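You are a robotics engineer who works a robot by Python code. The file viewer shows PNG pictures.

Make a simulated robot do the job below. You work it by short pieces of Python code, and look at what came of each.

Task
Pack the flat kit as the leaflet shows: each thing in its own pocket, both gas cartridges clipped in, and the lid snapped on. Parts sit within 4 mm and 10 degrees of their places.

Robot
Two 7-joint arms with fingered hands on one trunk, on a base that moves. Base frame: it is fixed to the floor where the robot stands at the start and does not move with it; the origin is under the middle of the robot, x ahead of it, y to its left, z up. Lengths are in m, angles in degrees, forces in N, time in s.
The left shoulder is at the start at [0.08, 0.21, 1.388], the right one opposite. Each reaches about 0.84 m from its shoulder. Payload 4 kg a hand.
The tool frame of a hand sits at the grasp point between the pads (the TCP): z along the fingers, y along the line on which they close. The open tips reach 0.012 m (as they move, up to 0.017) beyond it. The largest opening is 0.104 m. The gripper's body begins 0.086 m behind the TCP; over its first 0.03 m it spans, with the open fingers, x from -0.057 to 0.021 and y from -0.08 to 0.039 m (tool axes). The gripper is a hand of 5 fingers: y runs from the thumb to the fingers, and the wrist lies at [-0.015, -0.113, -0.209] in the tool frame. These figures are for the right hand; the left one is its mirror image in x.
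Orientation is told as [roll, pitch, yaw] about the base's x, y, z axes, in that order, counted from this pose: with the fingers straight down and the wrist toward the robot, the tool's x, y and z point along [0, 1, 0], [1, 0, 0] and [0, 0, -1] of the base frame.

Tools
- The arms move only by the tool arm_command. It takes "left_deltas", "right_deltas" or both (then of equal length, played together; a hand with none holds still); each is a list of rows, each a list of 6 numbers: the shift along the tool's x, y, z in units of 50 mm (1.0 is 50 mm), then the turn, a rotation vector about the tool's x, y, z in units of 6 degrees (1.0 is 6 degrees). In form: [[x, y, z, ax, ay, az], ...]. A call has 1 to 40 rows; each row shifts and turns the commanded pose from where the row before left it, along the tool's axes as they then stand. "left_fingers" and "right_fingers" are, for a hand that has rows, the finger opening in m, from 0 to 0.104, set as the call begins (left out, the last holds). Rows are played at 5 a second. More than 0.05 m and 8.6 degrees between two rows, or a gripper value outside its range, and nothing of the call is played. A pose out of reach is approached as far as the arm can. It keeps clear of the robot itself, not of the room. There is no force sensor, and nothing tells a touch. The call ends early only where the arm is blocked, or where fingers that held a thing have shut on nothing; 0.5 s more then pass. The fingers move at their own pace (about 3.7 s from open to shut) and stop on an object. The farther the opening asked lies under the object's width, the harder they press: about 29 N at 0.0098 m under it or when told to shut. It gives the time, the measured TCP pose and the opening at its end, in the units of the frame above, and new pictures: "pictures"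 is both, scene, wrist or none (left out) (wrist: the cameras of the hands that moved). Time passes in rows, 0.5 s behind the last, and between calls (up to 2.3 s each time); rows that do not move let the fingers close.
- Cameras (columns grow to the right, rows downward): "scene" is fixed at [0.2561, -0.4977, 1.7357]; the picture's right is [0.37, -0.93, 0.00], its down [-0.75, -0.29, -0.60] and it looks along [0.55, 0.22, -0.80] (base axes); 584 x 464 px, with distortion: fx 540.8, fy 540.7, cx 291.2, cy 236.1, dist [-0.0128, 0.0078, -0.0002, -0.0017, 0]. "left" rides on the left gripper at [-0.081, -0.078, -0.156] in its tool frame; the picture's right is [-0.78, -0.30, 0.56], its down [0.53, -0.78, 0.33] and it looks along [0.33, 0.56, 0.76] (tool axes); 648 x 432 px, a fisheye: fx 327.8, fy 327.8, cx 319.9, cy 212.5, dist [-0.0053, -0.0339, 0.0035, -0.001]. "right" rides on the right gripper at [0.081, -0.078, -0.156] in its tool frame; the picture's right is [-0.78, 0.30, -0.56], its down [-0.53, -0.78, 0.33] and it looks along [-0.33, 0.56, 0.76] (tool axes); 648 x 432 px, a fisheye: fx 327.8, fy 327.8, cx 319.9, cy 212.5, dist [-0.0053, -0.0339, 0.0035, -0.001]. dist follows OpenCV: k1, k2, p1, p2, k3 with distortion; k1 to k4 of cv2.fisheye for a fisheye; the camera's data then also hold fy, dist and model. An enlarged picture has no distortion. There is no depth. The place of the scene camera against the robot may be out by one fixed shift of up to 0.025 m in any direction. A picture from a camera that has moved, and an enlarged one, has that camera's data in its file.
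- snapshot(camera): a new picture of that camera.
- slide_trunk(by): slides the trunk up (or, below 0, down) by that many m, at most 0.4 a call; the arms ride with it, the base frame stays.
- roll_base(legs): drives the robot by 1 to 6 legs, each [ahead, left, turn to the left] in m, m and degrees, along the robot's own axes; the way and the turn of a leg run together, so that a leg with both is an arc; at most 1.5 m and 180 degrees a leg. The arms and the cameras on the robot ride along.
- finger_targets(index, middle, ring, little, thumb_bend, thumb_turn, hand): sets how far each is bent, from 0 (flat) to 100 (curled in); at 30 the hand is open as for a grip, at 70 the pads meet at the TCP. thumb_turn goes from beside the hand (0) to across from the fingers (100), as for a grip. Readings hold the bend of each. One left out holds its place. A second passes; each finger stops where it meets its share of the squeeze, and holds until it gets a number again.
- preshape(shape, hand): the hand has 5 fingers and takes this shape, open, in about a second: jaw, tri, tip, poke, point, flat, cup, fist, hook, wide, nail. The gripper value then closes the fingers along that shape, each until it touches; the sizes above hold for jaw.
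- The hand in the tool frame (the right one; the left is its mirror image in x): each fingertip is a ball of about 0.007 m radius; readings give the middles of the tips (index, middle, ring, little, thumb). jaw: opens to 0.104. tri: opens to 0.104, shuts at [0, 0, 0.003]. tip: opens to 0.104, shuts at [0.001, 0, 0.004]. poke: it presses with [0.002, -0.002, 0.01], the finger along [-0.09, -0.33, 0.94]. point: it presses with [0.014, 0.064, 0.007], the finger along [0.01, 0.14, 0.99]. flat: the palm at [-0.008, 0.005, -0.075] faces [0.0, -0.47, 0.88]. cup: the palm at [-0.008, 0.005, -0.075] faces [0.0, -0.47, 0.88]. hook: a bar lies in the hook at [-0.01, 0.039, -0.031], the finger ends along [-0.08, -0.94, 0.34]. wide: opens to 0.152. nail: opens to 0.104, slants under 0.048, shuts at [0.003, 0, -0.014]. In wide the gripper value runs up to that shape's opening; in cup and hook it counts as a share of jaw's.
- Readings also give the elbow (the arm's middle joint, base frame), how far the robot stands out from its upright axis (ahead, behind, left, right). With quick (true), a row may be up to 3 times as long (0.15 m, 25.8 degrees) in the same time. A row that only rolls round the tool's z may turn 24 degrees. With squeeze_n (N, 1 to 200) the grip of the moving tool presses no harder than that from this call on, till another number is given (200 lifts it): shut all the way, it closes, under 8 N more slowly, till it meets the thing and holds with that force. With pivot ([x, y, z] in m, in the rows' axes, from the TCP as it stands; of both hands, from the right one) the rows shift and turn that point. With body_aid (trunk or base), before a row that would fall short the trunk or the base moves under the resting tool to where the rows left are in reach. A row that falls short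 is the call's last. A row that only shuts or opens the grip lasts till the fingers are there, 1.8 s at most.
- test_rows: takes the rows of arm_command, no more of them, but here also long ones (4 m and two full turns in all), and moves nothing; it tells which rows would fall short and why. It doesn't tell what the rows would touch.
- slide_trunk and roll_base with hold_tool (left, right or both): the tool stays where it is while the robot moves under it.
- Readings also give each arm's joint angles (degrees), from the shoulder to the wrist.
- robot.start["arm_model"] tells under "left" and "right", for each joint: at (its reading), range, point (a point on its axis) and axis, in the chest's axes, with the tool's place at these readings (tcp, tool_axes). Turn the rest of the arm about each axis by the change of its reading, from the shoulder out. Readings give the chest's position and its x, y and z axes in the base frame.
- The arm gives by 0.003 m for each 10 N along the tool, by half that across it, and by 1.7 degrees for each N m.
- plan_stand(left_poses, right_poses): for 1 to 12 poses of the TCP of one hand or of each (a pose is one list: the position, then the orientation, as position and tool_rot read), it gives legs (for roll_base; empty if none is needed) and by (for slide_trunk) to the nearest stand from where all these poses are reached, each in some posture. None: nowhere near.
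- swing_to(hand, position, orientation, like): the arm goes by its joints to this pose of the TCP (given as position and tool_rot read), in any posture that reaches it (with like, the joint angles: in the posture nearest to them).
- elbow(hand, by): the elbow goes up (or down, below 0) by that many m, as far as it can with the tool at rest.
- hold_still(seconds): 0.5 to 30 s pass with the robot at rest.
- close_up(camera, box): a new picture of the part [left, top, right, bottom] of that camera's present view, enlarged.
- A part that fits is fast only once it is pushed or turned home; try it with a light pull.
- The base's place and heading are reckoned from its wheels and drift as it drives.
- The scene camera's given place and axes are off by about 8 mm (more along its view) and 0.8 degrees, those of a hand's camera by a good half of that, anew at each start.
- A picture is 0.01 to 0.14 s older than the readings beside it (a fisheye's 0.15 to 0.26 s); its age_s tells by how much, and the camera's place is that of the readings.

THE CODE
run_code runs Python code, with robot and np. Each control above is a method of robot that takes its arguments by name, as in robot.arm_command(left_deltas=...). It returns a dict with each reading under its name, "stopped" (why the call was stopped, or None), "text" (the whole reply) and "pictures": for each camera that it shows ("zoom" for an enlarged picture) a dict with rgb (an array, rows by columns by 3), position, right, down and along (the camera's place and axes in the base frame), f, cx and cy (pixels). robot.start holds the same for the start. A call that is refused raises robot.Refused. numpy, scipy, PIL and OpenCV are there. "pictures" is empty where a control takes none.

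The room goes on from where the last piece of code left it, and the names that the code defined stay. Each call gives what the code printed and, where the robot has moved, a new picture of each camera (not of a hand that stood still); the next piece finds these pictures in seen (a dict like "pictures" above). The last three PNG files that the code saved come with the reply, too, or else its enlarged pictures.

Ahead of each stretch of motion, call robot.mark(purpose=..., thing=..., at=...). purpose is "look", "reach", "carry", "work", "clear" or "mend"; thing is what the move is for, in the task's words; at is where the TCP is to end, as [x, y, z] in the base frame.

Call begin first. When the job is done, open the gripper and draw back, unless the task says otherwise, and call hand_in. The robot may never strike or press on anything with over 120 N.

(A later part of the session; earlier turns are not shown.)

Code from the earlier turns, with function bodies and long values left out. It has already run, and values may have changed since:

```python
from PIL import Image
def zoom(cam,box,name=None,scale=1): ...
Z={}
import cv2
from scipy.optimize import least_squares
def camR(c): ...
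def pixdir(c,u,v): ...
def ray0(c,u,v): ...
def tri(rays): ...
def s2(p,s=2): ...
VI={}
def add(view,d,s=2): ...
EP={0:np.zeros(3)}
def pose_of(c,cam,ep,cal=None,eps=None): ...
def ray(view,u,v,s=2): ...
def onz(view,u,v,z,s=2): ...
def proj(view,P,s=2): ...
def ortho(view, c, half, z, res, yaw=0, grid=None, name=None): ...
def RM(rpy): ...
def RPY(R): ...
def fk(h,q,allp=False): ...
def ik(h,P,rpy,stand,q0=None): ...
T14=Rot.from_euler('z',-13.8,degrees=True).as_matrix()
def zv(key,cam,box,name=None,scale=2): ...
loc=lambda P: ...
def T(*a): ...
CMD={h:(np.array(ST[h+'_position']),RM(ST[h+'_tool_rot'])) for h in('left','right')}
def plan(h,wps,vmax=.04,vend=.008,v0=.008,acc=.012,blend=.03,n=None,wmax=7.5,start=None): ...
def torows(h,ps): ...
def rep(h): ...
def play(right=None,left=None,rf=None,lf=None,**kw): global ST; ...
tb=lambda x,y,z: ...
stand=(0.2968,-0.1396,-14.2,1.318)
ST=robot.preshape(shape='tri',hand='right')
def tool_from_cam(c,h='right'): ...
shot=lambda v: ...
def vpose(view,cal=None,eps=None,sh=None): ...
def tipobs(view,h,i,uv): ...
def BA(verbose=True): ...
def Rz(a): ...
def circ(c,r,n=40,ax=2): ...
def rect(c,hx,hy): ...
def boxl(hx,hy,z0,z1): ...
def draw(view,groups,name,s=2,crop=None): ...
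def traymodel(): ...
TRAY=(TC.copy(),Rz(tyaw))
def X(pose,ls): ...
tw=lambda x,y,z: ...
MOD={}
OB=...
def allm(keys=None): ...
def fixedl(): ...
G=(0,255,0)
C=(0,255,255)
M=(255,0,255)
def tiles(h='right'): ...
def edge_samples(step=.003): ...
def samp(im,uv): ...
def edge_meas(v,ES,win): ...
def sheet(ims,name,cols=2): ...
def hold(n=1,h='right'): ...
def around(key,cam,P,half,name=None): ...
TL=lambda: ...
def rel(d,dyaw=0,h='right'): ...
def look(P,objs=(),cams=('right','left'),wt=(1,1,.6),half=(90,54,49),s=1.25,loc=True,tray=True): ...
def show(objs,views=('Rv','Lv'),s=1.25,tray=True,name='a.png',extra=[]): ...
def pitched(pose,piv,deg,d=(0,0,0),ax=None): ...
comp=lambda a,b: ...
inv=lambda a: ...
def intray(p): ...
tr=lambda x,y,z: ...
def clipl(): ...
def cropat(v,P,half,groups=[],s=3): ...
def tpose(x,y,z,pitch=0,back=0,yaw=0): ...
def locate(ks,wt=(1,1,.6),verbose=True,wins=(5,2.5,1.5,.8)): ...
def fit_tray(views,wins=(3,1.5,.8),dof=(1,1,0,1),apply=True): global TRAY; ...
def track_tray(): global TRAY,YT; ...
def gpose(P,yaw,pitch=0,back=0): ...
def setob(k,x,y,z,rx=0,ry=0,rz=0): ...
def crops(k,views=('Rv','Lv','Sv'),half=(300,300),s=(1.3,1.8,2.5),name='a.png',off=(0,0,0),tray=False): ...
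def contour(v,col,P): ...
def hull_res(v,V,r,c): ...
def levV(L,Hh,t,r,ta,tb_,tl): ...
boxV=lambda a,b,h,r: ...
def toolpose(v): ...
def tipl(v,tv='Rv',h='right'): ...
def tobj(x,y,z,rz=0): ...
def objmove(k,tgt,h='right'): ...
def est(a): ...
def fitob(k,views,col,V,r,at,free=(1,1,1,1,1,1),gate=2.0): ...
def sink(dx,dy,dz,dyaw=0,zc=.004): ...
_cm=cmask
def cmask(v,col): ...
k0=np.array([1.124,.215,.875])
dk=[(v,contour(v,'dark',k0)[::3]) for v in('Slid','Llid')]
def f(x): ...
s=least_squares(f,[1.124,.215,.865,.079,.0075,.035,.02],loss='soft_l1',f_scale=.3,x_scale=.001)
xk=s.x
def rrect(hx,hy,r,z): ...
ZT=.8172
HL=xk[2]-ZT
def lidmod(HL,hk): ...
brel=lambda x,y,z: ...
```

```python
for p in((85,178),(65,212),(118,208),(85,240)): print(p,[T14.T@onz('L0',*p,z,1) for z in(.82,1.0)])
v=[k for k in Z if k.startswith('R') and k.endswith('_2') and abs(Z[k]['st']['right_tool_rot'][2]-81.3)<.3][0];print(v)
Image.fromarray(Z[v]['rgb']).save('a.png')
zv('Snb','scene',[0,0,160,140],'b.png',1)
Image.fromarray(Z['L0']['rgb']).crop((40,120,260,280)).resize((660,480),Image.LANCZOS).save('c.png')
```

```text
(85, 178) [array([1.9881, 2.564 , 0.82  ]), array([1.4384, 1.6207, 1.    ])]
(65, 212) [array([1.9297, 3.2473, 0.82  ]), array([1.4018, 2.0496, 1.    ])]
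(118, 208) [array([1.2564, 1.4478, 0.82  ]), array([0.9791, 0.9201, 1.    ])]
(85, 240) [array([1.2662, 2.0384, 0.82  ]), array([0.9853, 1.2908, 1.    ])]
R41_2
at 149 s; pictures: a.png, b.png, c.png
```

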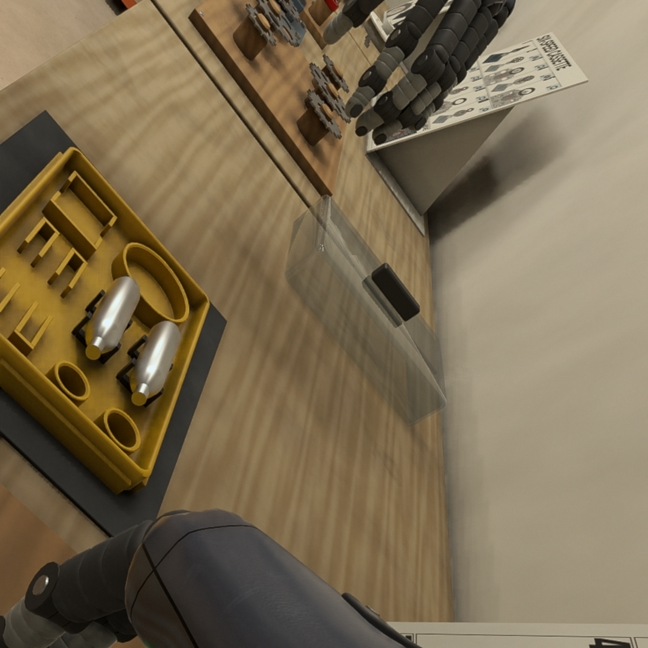

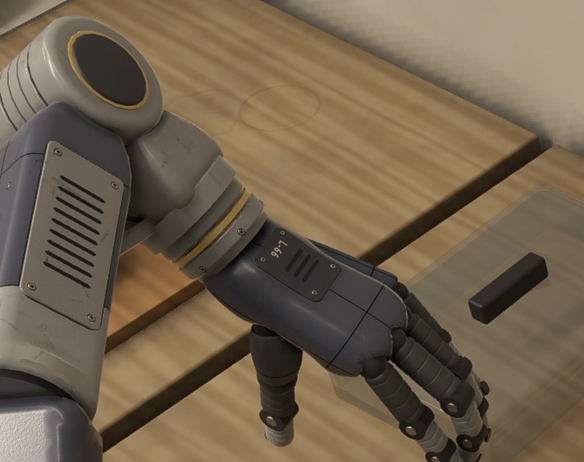

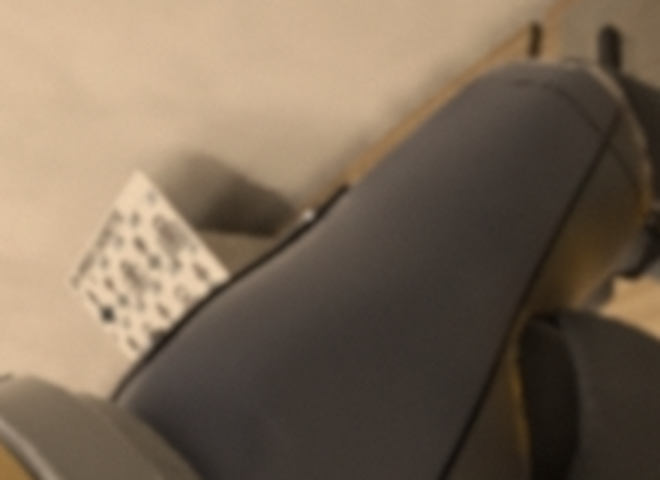

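```python
robot.mark(purpose='clear',thing='inflator head',at=list(brel(.22,-.38,.95)))
play(right=hold(4),rf=.027)
assert ST['right_fingertips'][0][1]-ST['right_fingertips'][4][1]>.037
pr=plan('right',[rel([0,0,.06]),(brel(.22,-.38,.95),10-14.3)],vmax=.04,v0=.004,vend=.006,acc=.008,blend=.022)
CMD['left']=(np.array([.8788,.1455,.9605]),RM([-.15,-.05,-80.15]))
pl=plan('left',[(brel(.55,.26,.998),-91.3)],n=len(pr))
t=robot.test_rows(left_deltas=torows('left',pl),right_deltas=torows('right',pr))['text'];print(t[:100]);assert 'every row' in t
play(right=pr,left=pl,lf=.04)
track_tray()
setob('cA',10,-18,20);setob('cB',50,-18,20);setob('lA',-53,-35,5.3);setob('lB',-27,-35,5.3)
zv('St2','scene',[140,200,292,326])
sheet([draw('St2',[],None,s=1.5),draw('St2',[(allm(['cA','cB','lA','lB','box','tube','cem','inf']),G)],None,s=1.5)],'a.png')
```

```text
right t 151.2 stop None pos [0.7868, -0.2533, 0.8657] rot [-0.3, -0.1, 12.9] err mm [-2.9  2.6  3.5] cmdrot [-0.1  0.1 12.8] w 0.0263
  tips [[0.0086, 0.0209, 0.0046], [-0.0076, 0.0197, 0.0034], [-0.0251, -0.007, -0.0545], [-0.0356, -0.008, -0.062], [-0.0007, -0.0207, 0.0027]] bend [59.0, 60.0, 95.0, 96.0, 60.0, 100.0] q [0.4, 18.9, -33.9, 79.6, 6.0, -58.2, 6.9] chest [0.298, -0.1378, 1.317]
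["right joints allow a turn about the tool's z of: [130.0, -110.0]"]
every row is in reach
left fingertips at the last pose, as now bent (base frame): [[0.884, -0.08, 0.
right t 155.9 stop None pos [0.4118, -0.5605, 0.9509] rot [-0.2, -0.3, -4.2] err mm [-1.4  1.2  0.9] cmdrot [ 0.   0.  -4.3] w 0.0263
  tips [[0.0086, 0.0209, 0.0046], [-0.0076, 0.0197, 0.0034], [-0.0251, -0.007, -0.0545], [-0.0356, -0.008, -0.062], [-0.0007, -0.0207, 0.0027]] bend [59.0, 60.0, 95.0, 96.0, 60.0, 100.0] q [44.4, -10.1, 34.8, 121.5, 45.3, -105.8, -72.9] chest [0.2955, -0.1385, 1.3187]
left t 155.9 stop None pos [0.8908, -0.022, 0.9995] rot [-0.1, 0.2, -91.1] err mm [-0.3  1.   1.5] cmdrot [  0.    0.  -91.3] w 0.0404
  tips [[-0.0058, 0.0264, 0.0044], [0.011, 0.0272, 0.0037], [0.0263, 0.0279, -0.0002], [0.0425, 0.0297, -0.0122], [-0.0003, -0.0288, 0.0027]] bend [55.0, 55.0, 54.0, 55.0, 54.0, 100.0] q [19.1, 47.2, 0.7, 60.4, 38.2, -108.1, -84.3] chest [0.2955, -0.1385, 1.3187]
["left joints allow a turn about the tool's z of: [90.0, -260.0]", "right joints allow a turn about the tool's z of: [20.0, -10.0]"]
tray n 137 med 0.11 shift (array([0.1, 0.4, 0. ]), array([ 0. ,  0. , -0.1]))
moved (array([-0., -0.,  0.]), array([ 0.,  0., -0.]))
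at 156 s; pictures: scene, right, left, a.png
```

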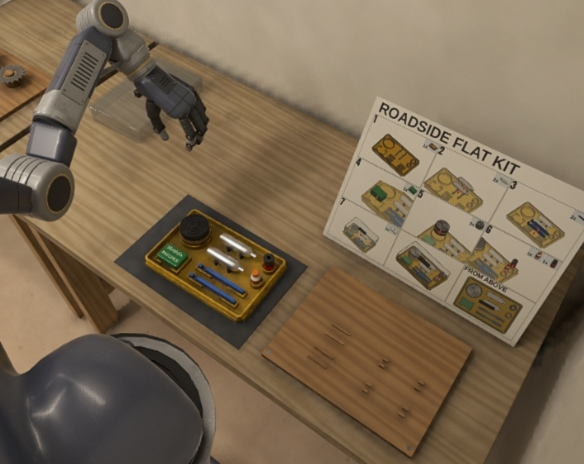

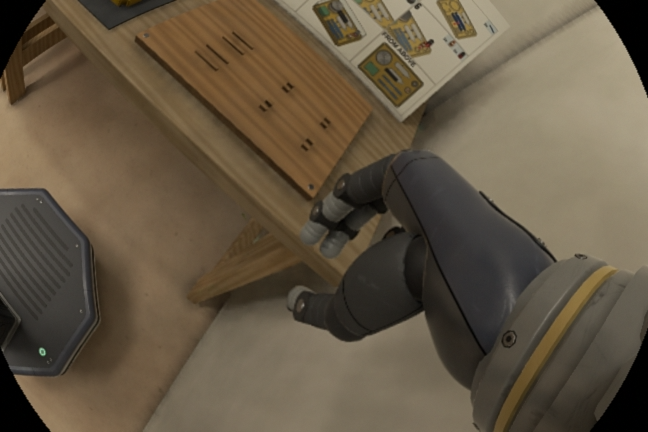

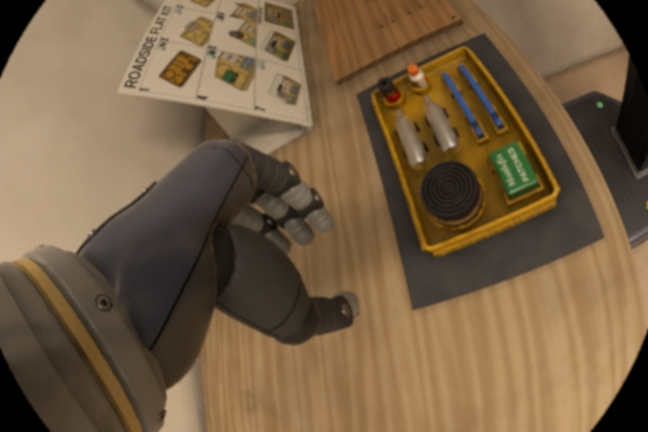

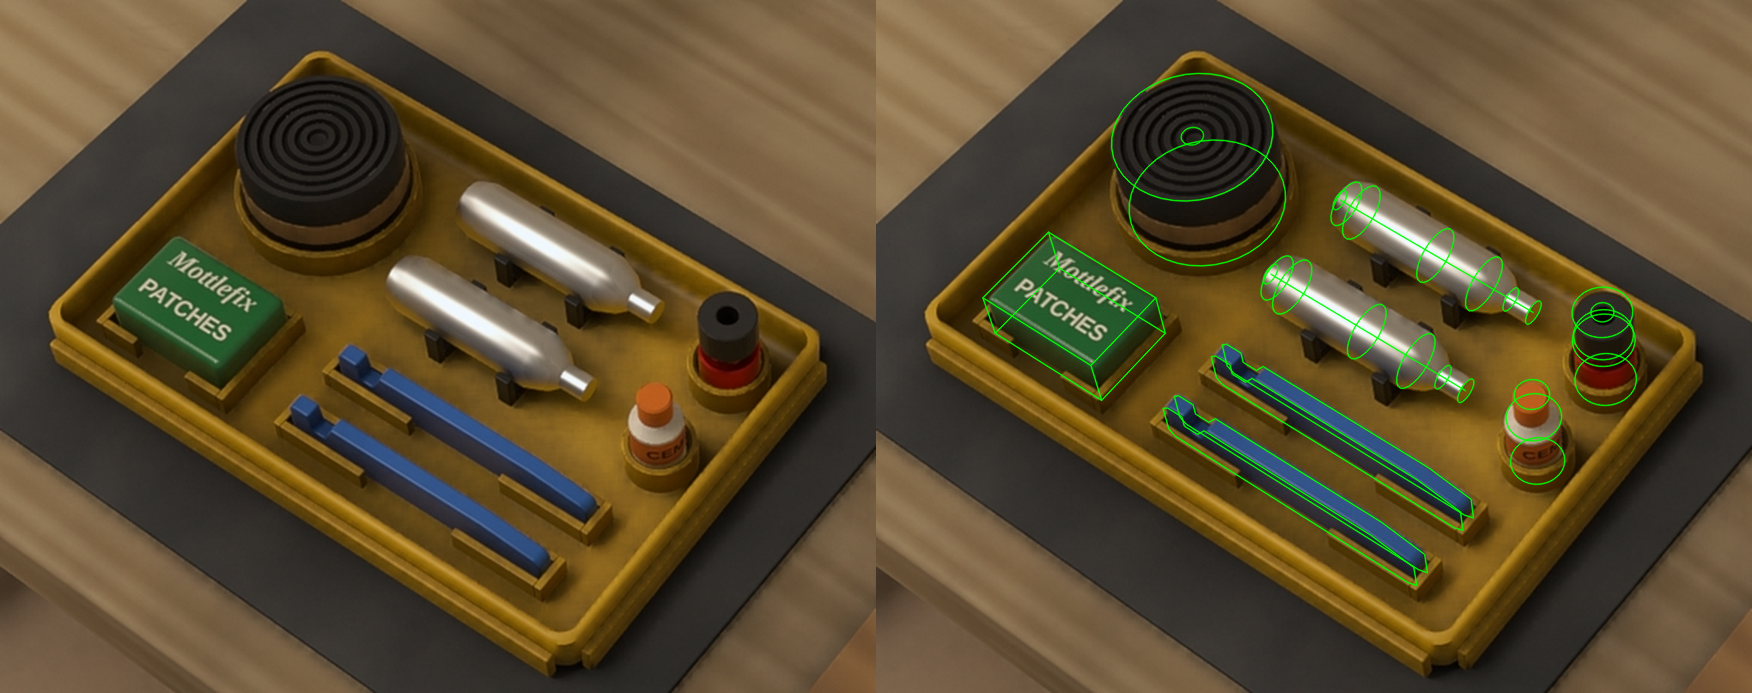

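```python
KLa=tiles('left');locate(KLa,wt=(.5,1,1))
robot.mark(purpose='reach',thing='lid',at=[1.127,.218,.876])
r=robot.roll_base(legs=[[0.055,0.392,-9.7]]);print(r['stopped'],r['robot x, y, heading'],r['left_position'],r['right_position'])
assert r['stopped'] is None
ST=robot.slide_trunk(by=-0.045);print(ST['text'])
zv('Slid2','scene',[85,45,215,150],'a.png',1.5)
```

```text
loc [(153, 0.28), (166, 0.1), (99, 0.36)] corr [-1.7 -1.9 -1.4] [ 0.03 -0.06 -0.02] tool [ 0.8905 -0.025   0.9978] [ -0.18   0.19 -91.18] vs cmd [-0.6 -2.  -0.2]
None [0.4715, 0.2145, -24.3] [1.0799, 0.2236, 0.9975] [0.5122, -0.2209, 0.952]
time_s: 159.8
left_position: [1.0808, 0.2259, 0.9543]
left_tool_rot: [0.1, 0.1, -101.3]
left_width: 0.0404
left_shape: jaw
left_bend: [55.0, 55.0, 54.0, 55.0, 54.0, 100.0]
left_fingertips: [[-0.0058, 0.0264, 0.0044], [0.011, 0.0272, 0.0037], [0.0263, 0.0279, -0.0002], [0.0425, 0.0297, -0.0122], [-0.0003, -0.0288, 0.0027]]
left_joint angles: [19.1, 47.0, 0.9, 60.8, 38.2, -108.0, -84.5]
left_elbow: [0.8378, 0.3565, 1.0508]
right_position: [0.5137, -0.2196, 0.9072]
right_tool_rot: [-0.3, -0.4, -14.4]
right_width: 0.0263
right_shape: tri
right_bend: [59.0, 60.0, 95.0, 96.0, 60.0, 100.0]
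right_fingertips: [[0.0086, 0.0209, 0.0046], [-0.0076, 0.0197, 0.0034], [-0.0251, -0.007, -0.0545], [-0.0356, -0.008, -0.062], [-0.0007, -0.0207, 0.0027]]
right_joint angles: [44.7, -9.9, 34.7, 121.6, 45.3, -106.0, -72.9]
right_elbow: [0.4458, 0.0587, 0.9809]
trunk travel left (down, up): [-0.648, 0.192]
robot x, y, heading: [0.4716, 0.2147, -24.3]
stands out: [0.617, 0.27, 0.426, 0.464]
chest position: [0.4757, 0.216, 1.2713]
chest axes: [[0.9109, -0.4127, -0.0018], [0.4127, 0.9109, 0.0], [0.0016, -0.0007, 1.0]]
at 160 s; pictures: scene, right, left, a.png
```

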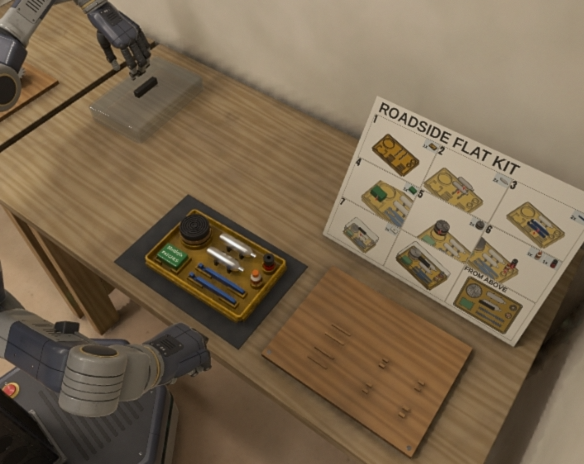

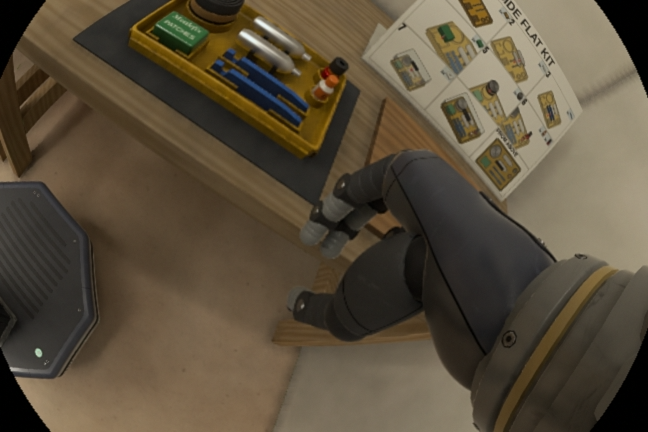

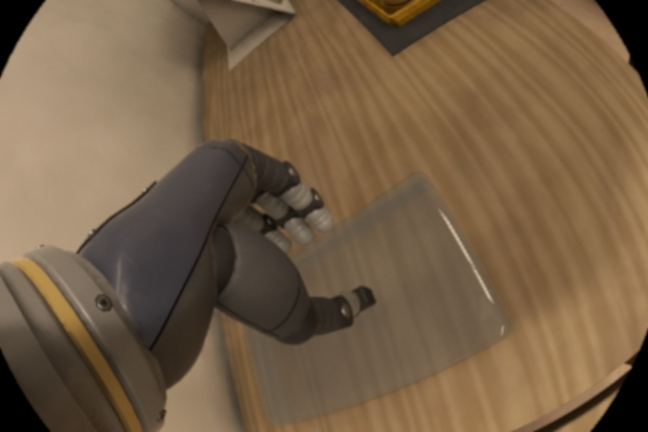

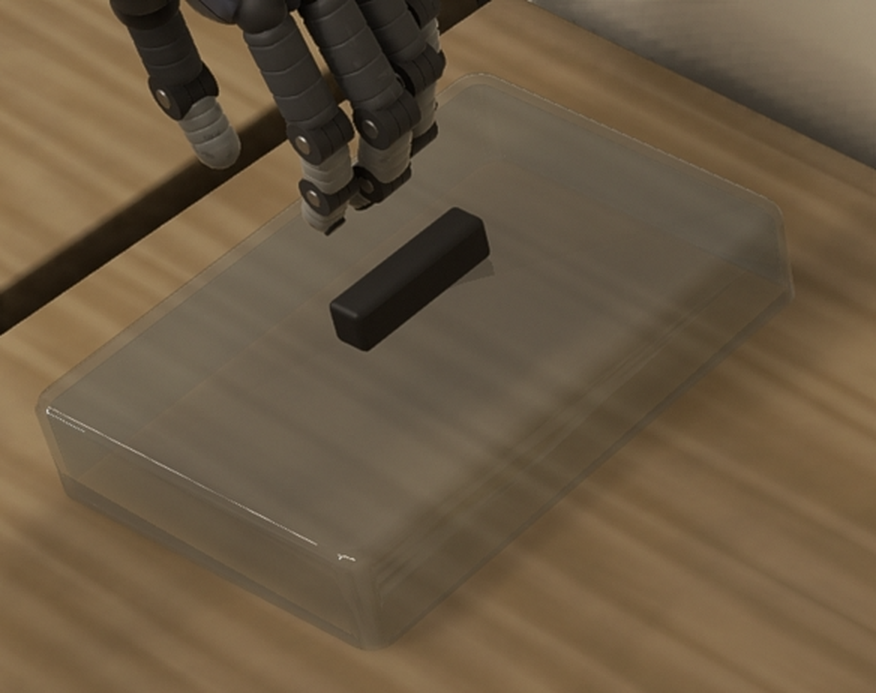

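```python
EP[2]=np.zeros(3);EPNOW=2
KR=tiles();locate(KR,wt=(.5,1,.6),wins=(12,6,3,1.5,.8))
KL=tiles('left');locate(KL,wt=(.3,1,.6),wins=(12,6,3,1.5,.8))
print(ST['left_position'],ST['right_position'])
zv('Lk','left',[270,170,430,330])
sheet([draw(KR[1],[(fixedl()+TL(),C)],None,s=.9),draw(KL[0],[(fixedl()+TL(),C)],None,s=.9),draw('Lk',[(allm(['lid']),G),(tipl('Lk','Lk','left'),M)],None,s=.9)],'a.png',3)
draw('Slid2',[(tipl('Slid2','Lk','left'),M)],'b.png',s=2,crop=(150,50,750,500))
```

```text
loc [(111, 0.41), (240, 0.14), (33, 0.26)] corr [ 5.1 -1.1  1.5] [0.16 0.16 0.3 ] tool [ 0.5212 -0.2205  0.9052] [ -0.19  -0.11 -14.08] vs cmd [108.  341.1 -44.8]
loc [(43, 0.28), (28, 0.09), (16, 0.2)] corr [ 0.5  7.  -4.7] [-0.54  0.03  0.26] tool [1.0825 0.232  0.9497] [   0.04   -0.48 -100.95] vs cmd [191.4 255.  -48.3]
[1.0808, 0.2259, 0.9543] [0.5137, -0.2196, 0.9072]
at 160 s; pictures: a.png, b.png
```

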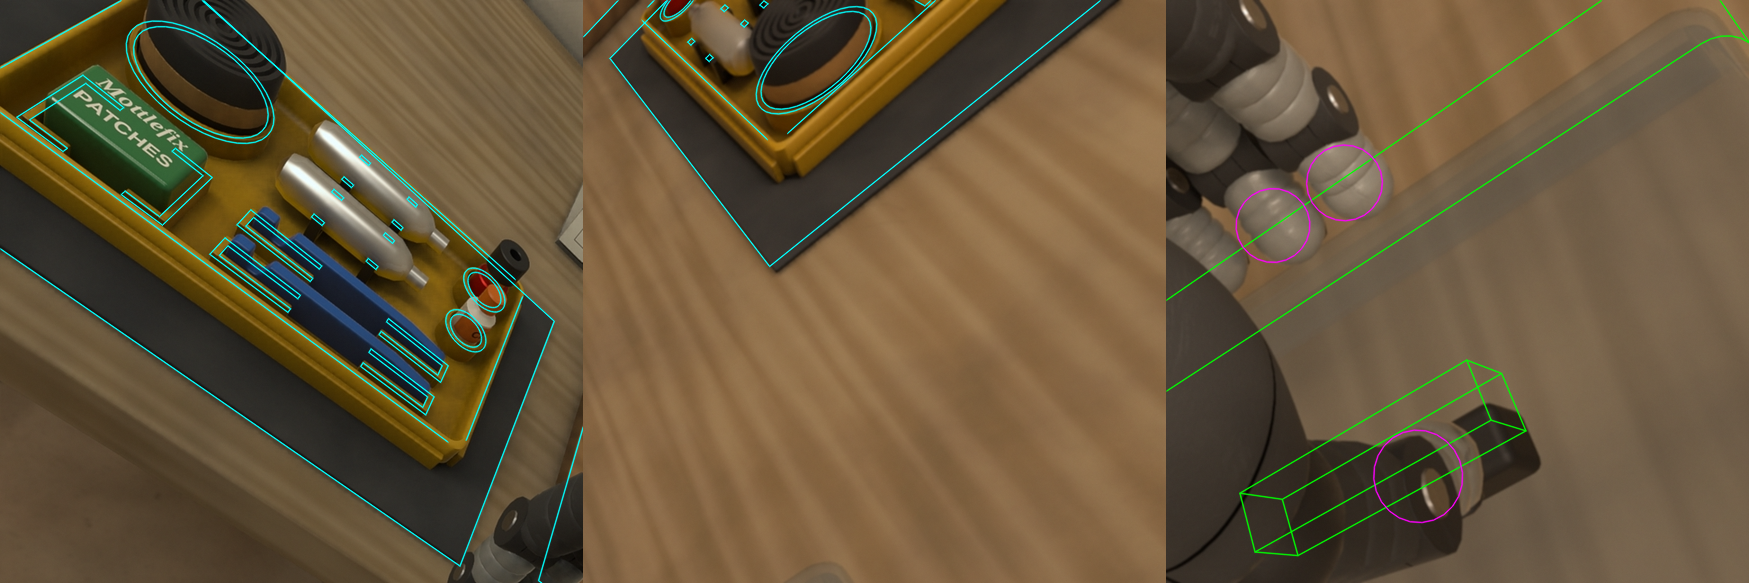

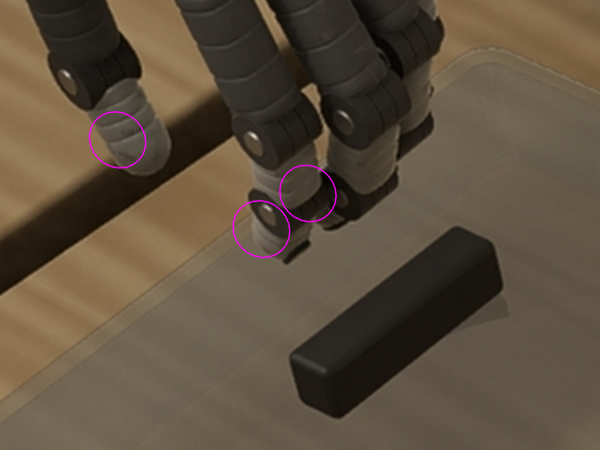

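```python
EP[2]=np.array([.0057,-.0008,np.radians(.15)])
locate(KR,wt=(.5,1,.6));aL=locate(KL,wt=(.3,1,.6))
sheet([draw(KL[0],[(fixedl()+TL(),C)],None,s=.9),draw('Lk',[(allm(['lid']),G),(tipl('Lk','Lk','left'),M)],None,s=.9),draw('Slid2',[(tipl('Slid2','Lk','left'),M)],None,s=2,crop=(150,50,733,633))],'a.png',3)
```

```text
loc [(109, 0.42), (240, 0.15), (33, 0.26)] corr [-0.9 -1.4  1.5] [0.16 0.16 0.14] tool [ 0.5212 -0.2205  0.9052] [ -0.2   -0.11 -14.09] vs cmd [108.  341.2 -44.8]
loc [(87, 0.33), (21, 0.16), (18, 0.17)] corr [-3.3 -2.2 -2.4] [-0.14  0.16 -0.08] tool [1.0829 0.2255 0.9511] [  -0.16   -0.11 -101.14] vs cmd [191.9 248.5 -46.9]
at 160 s; pictures: a.png
```

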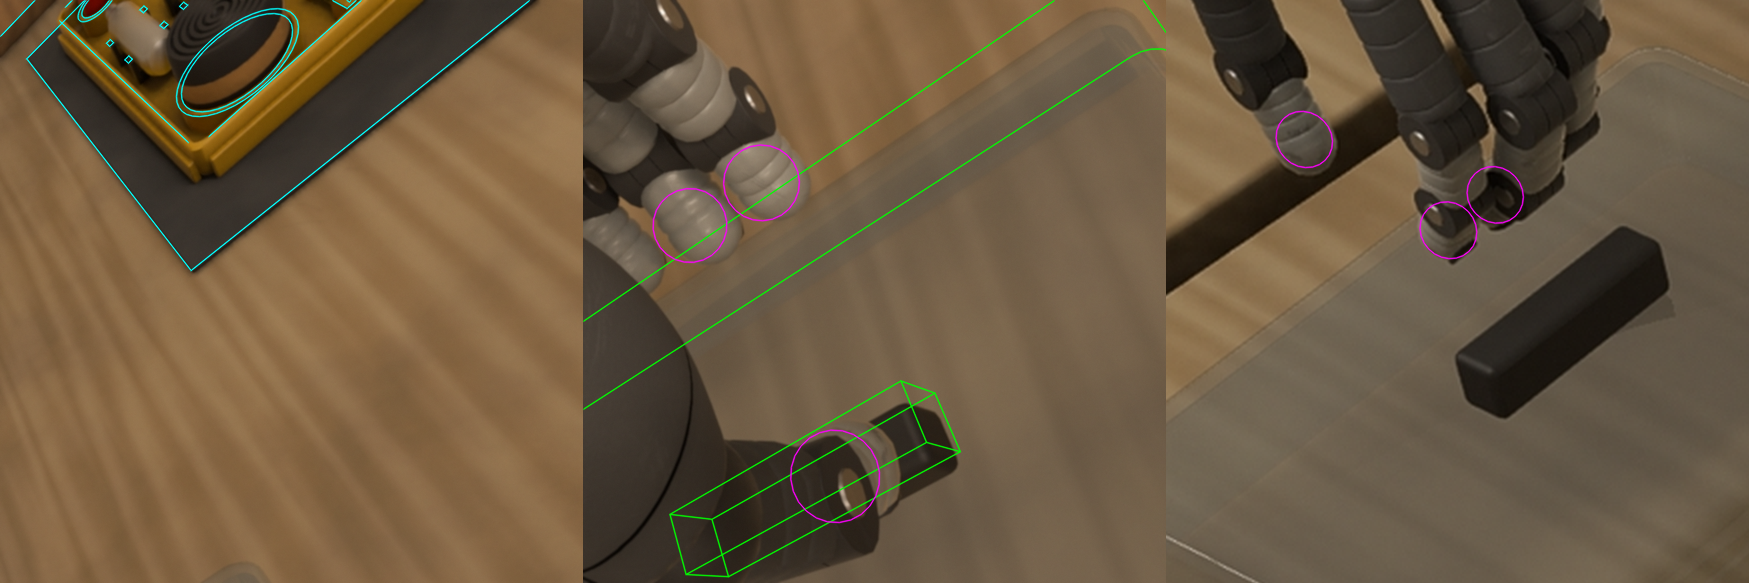

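```python
lp=np.array([(165,637),(520,820),(548,827),(585,808),(1066,390),(135,487),(655,103),(680,95),(710,102),(1045,253),(117,522),(152,622),(1063,275),(1076,370)],float)
def f(x):
    ps=(np.array([x[0],x[1],ZT]),Rz(x[2]*1000));V=np.vstack([rrect(x[4],x[5],.011,0)[:-1],rrect(x[4],x[5],.011,x[3]-.001)[:-1],rrect(x[4]-.001,x[5]-.001,.01,x[3])[:-1]])
    K=boxV(.0076,.035,x[6],.002)+[0,0,x[3]-.0005]
    return np.r_[hull_res('lid',X(ps,[V])[0],1e-5,lp),hull_res('Slid',X(ps,[K])[0],.002,dk[0][1])*.3,(x[4]-.0797)*1000,(x[5]-.1224)*1000]
s=least_squares(f,[1.13,.221,.0789,.042,.08,.1225,.018],x_scale=.001);print(s.x,s.fun[:14].round(1));xk2=s.x
def lidmod(HL,hk,hx=.0797,hy=.1224): return [rrect(hx,hy,.011,0),rrect(hx,hy,.011,HL)]+boxl(.0075,.035,HL,HL+hk)
HL=xk2[3];HK=xk2[6]-.0005;MOD['lid']=lidmod(HL,HK,xk2[4],xk2[5]);OB['lid']=('lid',(np.array([xk2[0],xk2[1],ZT]),Rz(xk2[2]*1000)))
rim=lambda:X(TRAY,[rrect(.075,.118,.007,.020),rrect(.0785,.1215,.001,.010),rrect(.0785,.1215,.001,.0)])
sheet([draw('lid',[(allm(['lid']),G)],None,s=1.2),draw('Lk',[(allm(['lid']),G)],None,s=.9)],'a.png')
zv('Rt','right',[215,40,375,200]);draw('Rt',[(rim(),C)],'b.png',s=1.5)
```

```text
[1.1301 0.2207 0.0788 0.0426 0.08   0.122  0.0183] [ 0.2 -0.8  0.3  0.7 -0.3 -0.4 -2.2 -1.8 -0.9 -0.9  0.2  0.9  1.3  0.8]
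at 160 s; pictures: a.png, b.png
```

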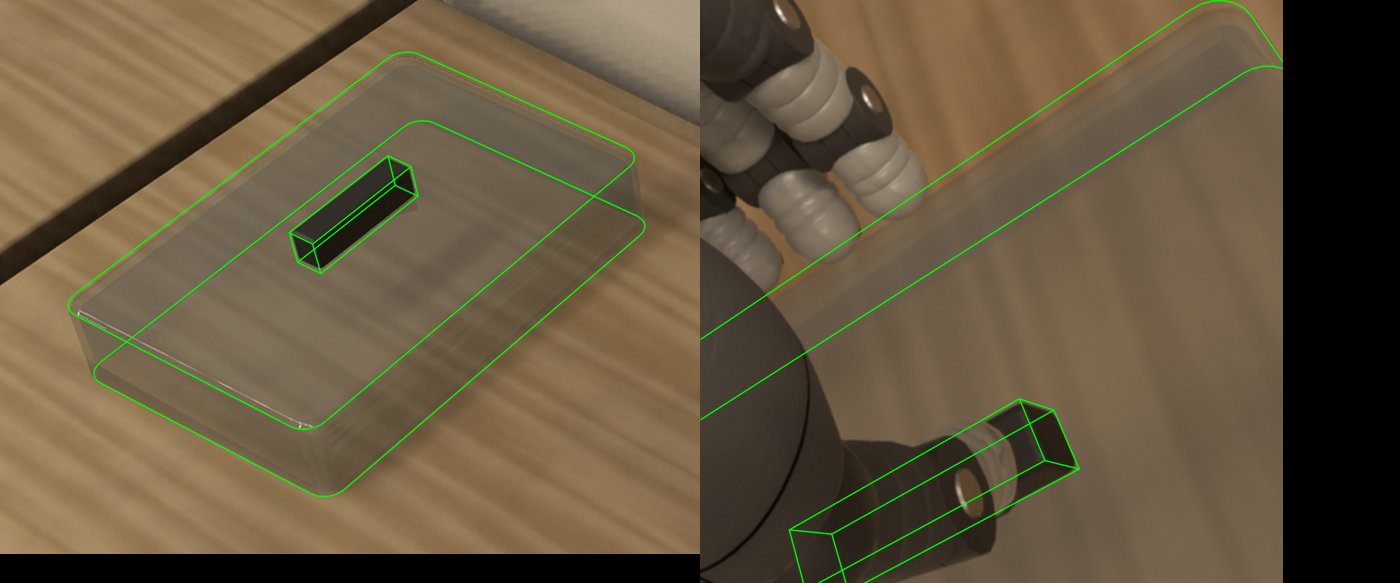

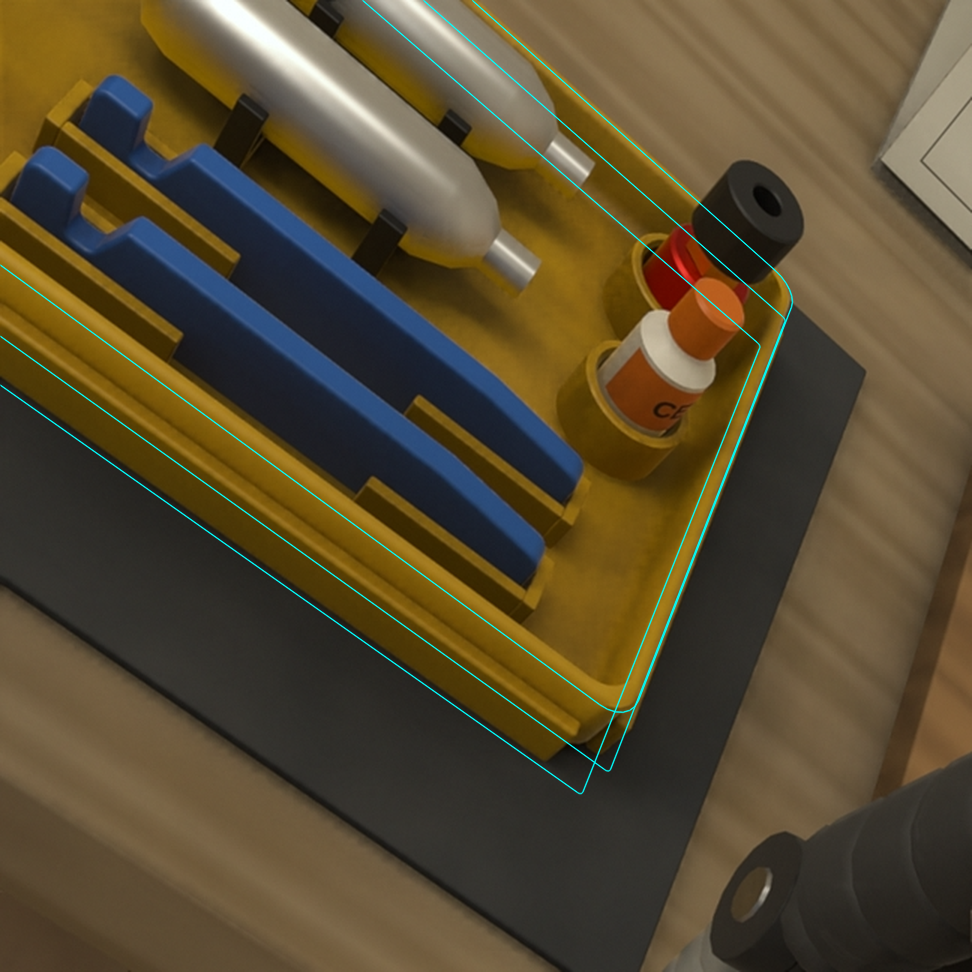

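```python
_tp2=toolpose
def toolpose(v):
    p,R=_tp2(v)
    if VI[v][0]=='left': p=p+R@np.array([-.001,0,.0012])
    return p,R
CMD['left']=toolpose('Lk');CMD['right']=toolpose(KR[0])
gk=gpose(OB['lid'][1][0]+[0,0,HL+.0105],78.8-180,0,.0037)
robot.mark(purpose='reach',thing='lid',at=list(gk[0]-[.003,0,-.003]))
ST=robot.preshape(shape='tri',hand='left')
ps=plan('left',[(gk[0]+[0,0,.04],gk[1]),(gk[0]+[0,0,.012],gk[1])],vmax=.012,v0=.005,vend=.004,acc=.004,blend=.02)
t=robot.test_rows(left_deltas=torows('left',ps+[gk]))['text'];assert 'every row' in t
play(left=ps,lf=.032)
KL=tiles('left');aL=locate(KL,wt=(.3,1,.6))
zv('Lk','left',[250,170,430,350]);zv('Sk','scene',[97,55,195,133])
sheet([draw('Lk',[(allm(['lid']),G),(tipl('Lk','Lk','left'),M)],None,s=1.1),draw('Sk',[(allm(['lid']),G),(tipl('Sk','Lk','left'),M)],None,s=1.5)],'a.png')
```

```text
left t 163.4 stop None pos [1.1305, 0.2205, 0.888] rot [0.0, 0.1, -101.3] err mm [ 0.4 -0.2  2. ] cmdrot [   0.     0.  -101.2] w 0.0301
  tips [[-0.0077, 0.0238, 0.004], [0.0088, 0.0229, 0.004], [0.0248, -0.0074, -0.0547], [0.0378, -0.0069, -0.0616], [0.0001, -0.0238, 0.0024]] bend [57.0, 58.0, 95.0, 96.0, 58.0, 100.0] q [19.5, 54.8, -0.1, 34.5, 36.8, -93.1, -95.6] chest [0.4761, 0.216, 1.2713]
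["left joints allow a turn about the tool's z of: [20.0, -200.0]"]
loc [(64, 0.26), (30, 0.13), (15, 0.19)] corr [-3.6 -2.6  0.3] [-0.07  0.01 -0.04] tool [1.1299 0.22   0.8874] [   0.03   -0.   -101.16] vs cmd [-0.3 -0.7  1.5]
at 163 s; pictures: scene, left, a.png
```

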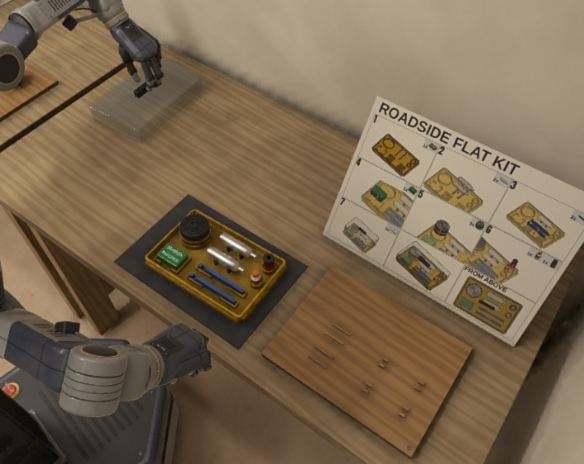

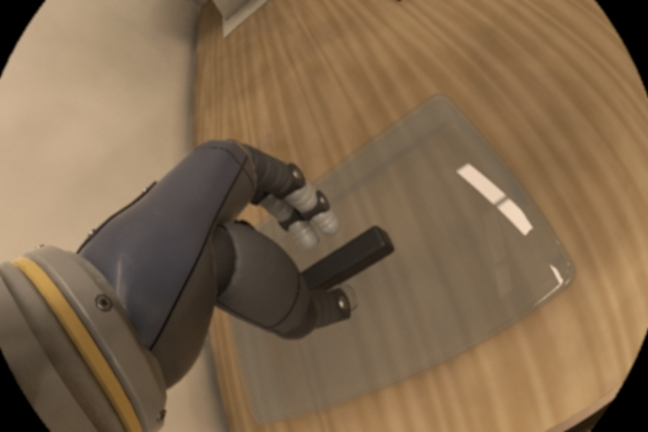

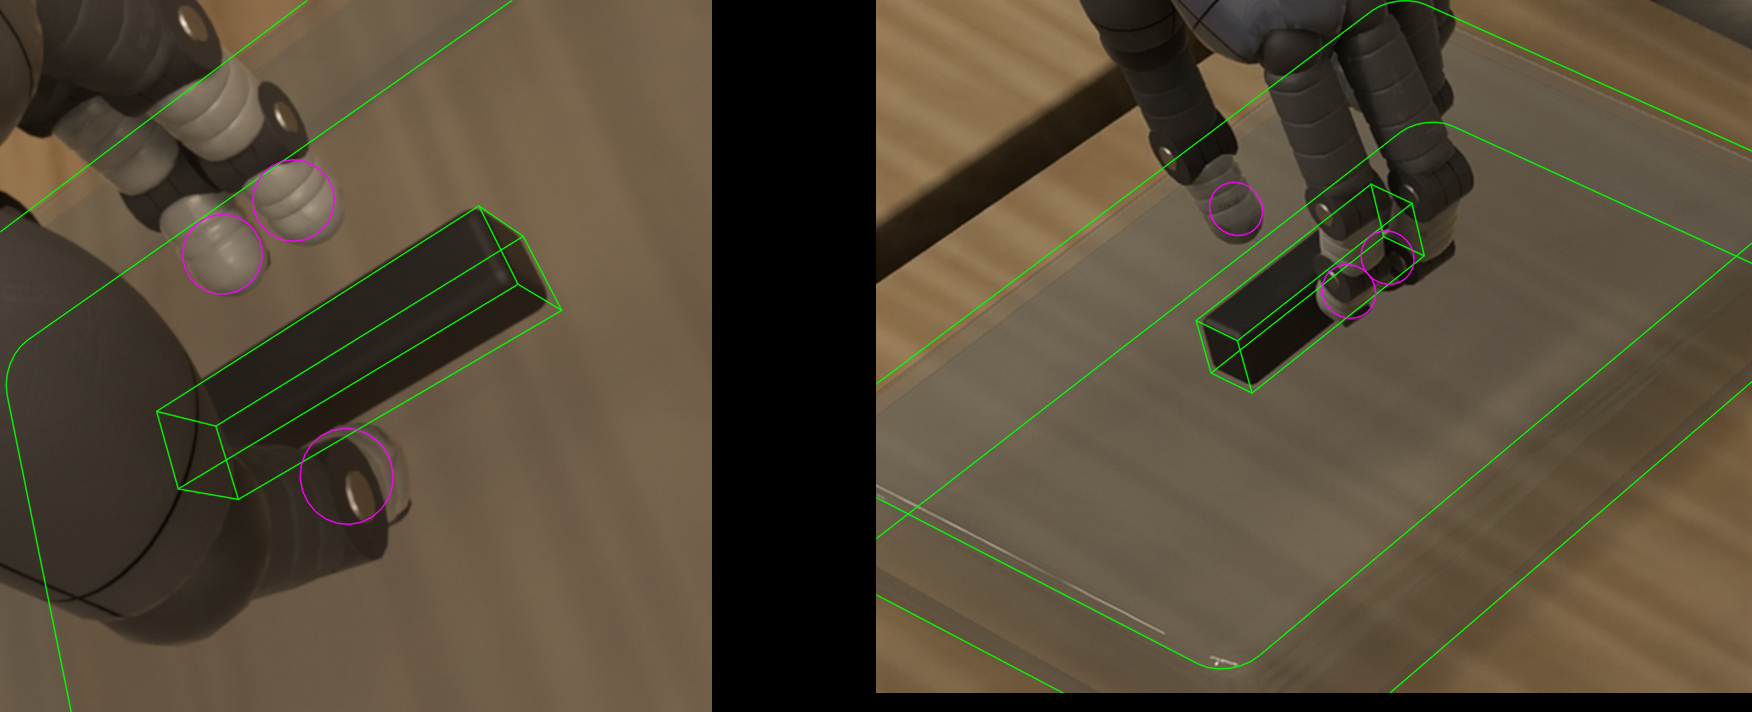

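```python
relL=lambda d,dyaw=0:rel(d,dyaw,'left')
play(left=[relL([.0003,.0005,-z]) for z in(.003,.007,.0105,.012,.0125)])
play(left=hold(1,'left'),lf=.0,squeeze_n=14)
KL=tiles('left');aL0=locate(KL,wt=(.3,1,.6));zv('Lk0','left',[250,170,430,350]);zv('Sk0','scene',[85,45,215,150])
robot.mark(purpose='carry',thing='lid',at=list(tw(0,0,.07)))
play(left=[relL([0,0,z]) for z in(.002,.006,.012)])
KL=tiles('left');aL1=locate(KL,wt=(.3,1,.6));zv('Lk','left',[250,170,430,350]);zv('Sk','scene',[85,45,215,150])
i0=[draw('Lk0',[(allm(['lid']),G)],None,s=.9),draw('Sk0',[(allm(['lid']),G)],None,s=1.25)]
INK=comp(inv(aL0),OB['lid'][1]);OB['lid']=('lid',comp(aL1,INK))
sheet(i0+[draw('Lk',[(allm(['lid']),G)],None,s=.9),draw('Sk',[(allm(['lid']),G)],None,s=1.25)],'a.png')
```

```text
left t 164.6 stop None pos [1.129, 0.2203, 0.876] rot [0.1, 0.0, -101.3] err mm [-1.4 -0.9  2.5] cmdrot [   0.     0.  -101.2] w 0.0301
  tips [[-0.0077, 0.0238, 0.004], [0.0088, 0.0229, 0.004], [0.0248, -0.0074, -0.0547], [0.0378, -0.0069, -0.0616], [0.0001, -0.0238, 0.0024]] bend [57.0, 58.0, 95.0, 96.0, 58.0, 100.0] q [19.5, 54.7, -0.1, 32.2, 36.8, -91.2, -97.1] chest [0.4761, 0.216, 1.2713]
["left joints allow a turn about the tool's z of: [20.0, -200.0]"]
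left t 166.3 stop None pos [1.129, 0.2204, 0.8757] rot [0.0, 0.0, -101.2] err mm [-1.4 -0.8  2.2] cmdrot [   0.     0.  -101.2] w 0.0109
  tips [[-0.0083, 0.0117, 0.0041], [0.0078, 0.0123, 0.0028], [0.025, -0.0074, -0.0615], [0.0351, -0.0071, -0.0674], [0.0, -0.0135, 0.0025]] bend [65.0, 66.0, 99.0, 100.0, 66.0, 100.0] q [19.5, 54.7, -0.1, 32.2, 36.8, -91.2, -97.0] chest [0.4762, 0.216, 1.2713]
["left joints allow a turn about the tool's z of: [20.0, -200.0]"]
loc [(25, 0.18), (10, 0.23)] corr [  0.2  -2.8 -13.2] [-1.26 -0.03  0.32] tool [1.1355 0.2179 0.8628] [   0.31   -1.16 -100.7 ] vs cmd [  5.1  -3.2 -10.7]
left t 167.6 stop None pos [1.129, 0.2201, 0.8872] rot [0.0, 0.0, -101.3] err mm [-1.4 -1.1  1.7] cmdrot [   0.     0.  -101.2] w 0.0106
  tips [[-0.0083, 0.0117, 0.0041], [0.0081, 0.0124, 0.0027], [0.0258, -0.0054, -0.065], [0.0373, -0.0067, -0.0698], [0.0, -0.0135, 0.0025]] bend [66.0, 66.0, 100.0, 100.0, 66.0, 100.0] q [19.4, 54.8, 0.0, 34.2, 36.8, -92.9, -95.7] chest [0.4748, 0.2149, 1.2728]
["left joints allow a turn about the tool's z of: [20.0, -200.0]"]
loc [(68, 0.34), (39, 0.11), (15, 0.16)] corr [-5.  -2.6 -0.3] [-0.07 -0.04 -0.03] tool [1.1296 0.2198 0.8867] [   0.04    0.01 -101.16] vs cmd [-0.8 -1.4  1.2]
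at 168 s; pictures: scene, left, a.png
```

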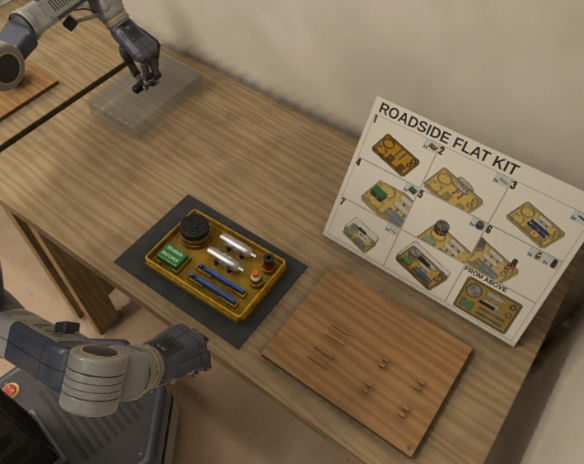

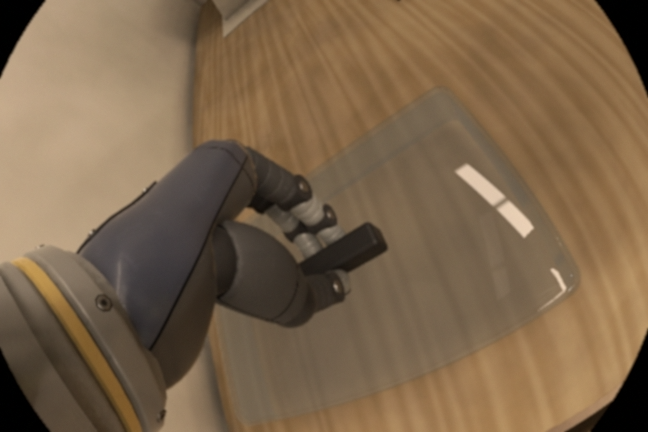

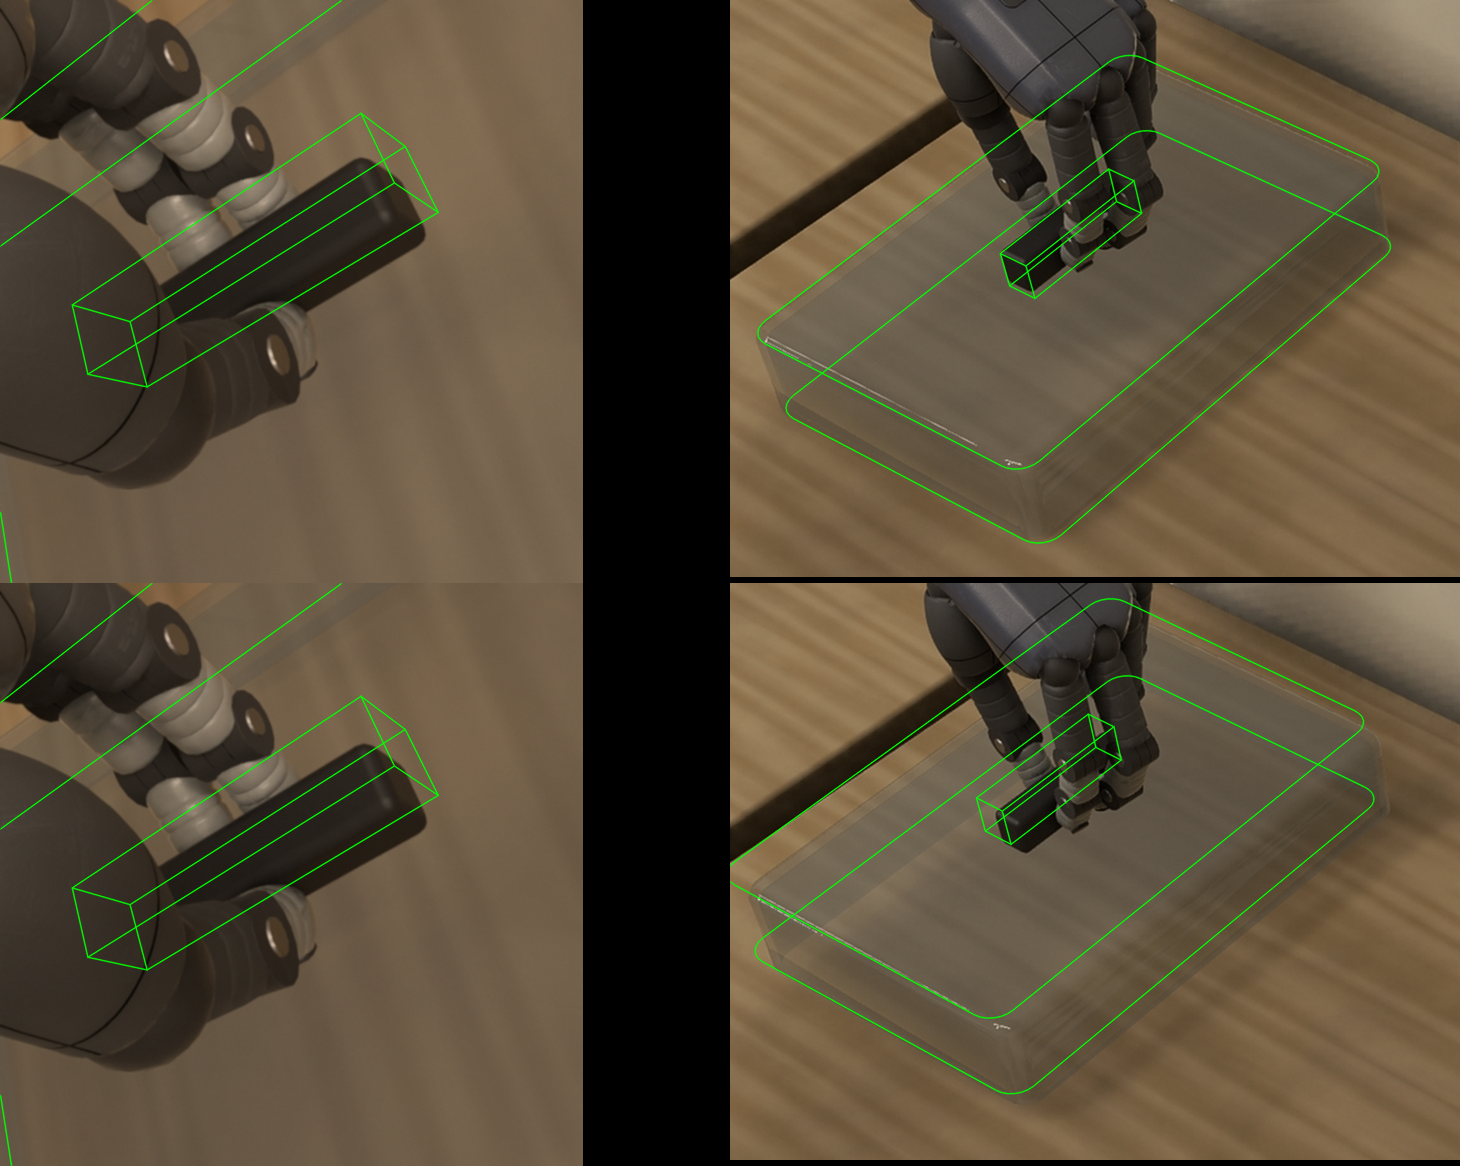

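```python
aL0=(aL1[0]-[0,0,.0115],aL1[1]);INK=comp(inv(aL0),(np.array([xk2[0],xk2[1],ZT]),Rz(xk2[2]*1000)))
CMD['left']=aL1
hv=comp(tobj(0,0,34,180),inv(INK));print(hv[0],RPY(hv[1]))
ps=plan('left',[relL([0,0,.072]),(hv[0]+[0,0,.048],hv[1]),hv],vmax=.03,v0=.006,vend=.004,acc=.006,blend=.02,wmax=6)
t=robot.test_rows(left_deltas=torows('left',ps+[(hv[0]-[0,0,.03],hv[1])]))['text'];print(len(ps),t[:200]);assert 'every row' in t
play(left=ps)
def lidlook():
    global KR,KL,aL
    KR=tiles();locate(KR,wt=(.1,1,.6));KL=tiles('left');aL=locate(KL,wt=(.1,1,.6))
    zv('Sl','scene',[132,185,300,328]);zv('Rl','right',[120,0,360,170]);zv('Ll','left',[290,90,600,400])
lidlook()
OB['lid']=('lid',comp(aL,INK));print(intray(OB['lid'][1]))
rim=lambda:X(TRAY,[rrect(.075,.118,.007,.020)])
draw('Sl',[(allm(['lid']),G)],'a.png',s=2);draw('Rl',[(allm(['lid']),G)],'b.png',s=1.7);draw('Ll',[(allm(['lid']),G)],'c.png',s=1.7)
```

```text
[ 0.7609 -0.1522  0.9112] [  0.037    0.0069 -12.0163]
25 every row is in reach
left fingertips at the last pose, as now bent (base frame): [[0.769, -0.161, 0.876], [0.774, -0.145, 0.877], [0.76, -0.124, 0.945], [0.76, -0.112, 0.95], [0.746, -0.147, 0.877]]
left t 173.5 stop None pos [0.7579, -0.1497, 0.9113] rot [0.1, 0.0, -12.5] err mm [-3.   2.5  0.1] cmdrot [  0.   0. -12.] w 0.0094
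  tips [[-0.0091, 0.0117, 0.0051], [0.0078, 0.0127, 0.004], [0.0261, -0.0044, -0.0665], [0.0373, -0.0065, -0.0696], [-0.0009, -0.0135, 0.0021]] bend [65.0, 65.0, 100.0, 100.0, 66.0, 100.0] q [-56.3, 44.5, -14.4, 57.3, -26.3, -93.0, 76.0] chest [0.475, 0.2143, 1.2715]
["left joints allow a turn about the tool's z of: [160.0, -40.0]"]
loc [(3, 0.48), (127, 0.1), (52, 0.48)] corr [-1.4 -0.1  0.3] [ 0.06  0.33 -0.18] tool [ 0.5207 -0.2204  0.9043] [ -0.26  -0.07 -14.4 ] vs cmd [-0.5  0.1 -0.9]
loc [(65, 0.07), (46, 0.6)] corr [-3.3 -1.9 -1.9] [ 0.01  0.   -0.04] tool [ 0.7621 -0.1515  0.9086] [  0.04  -0.03 -12.36] vs cmd [ 1.2  0.7 -2.6]
(array([ 1.1,  0.9, 31.4]), array([ -0. ,   0. , 179.7]))
at 174 s; pictures: scene, left, a.png, b.png, c.png
```

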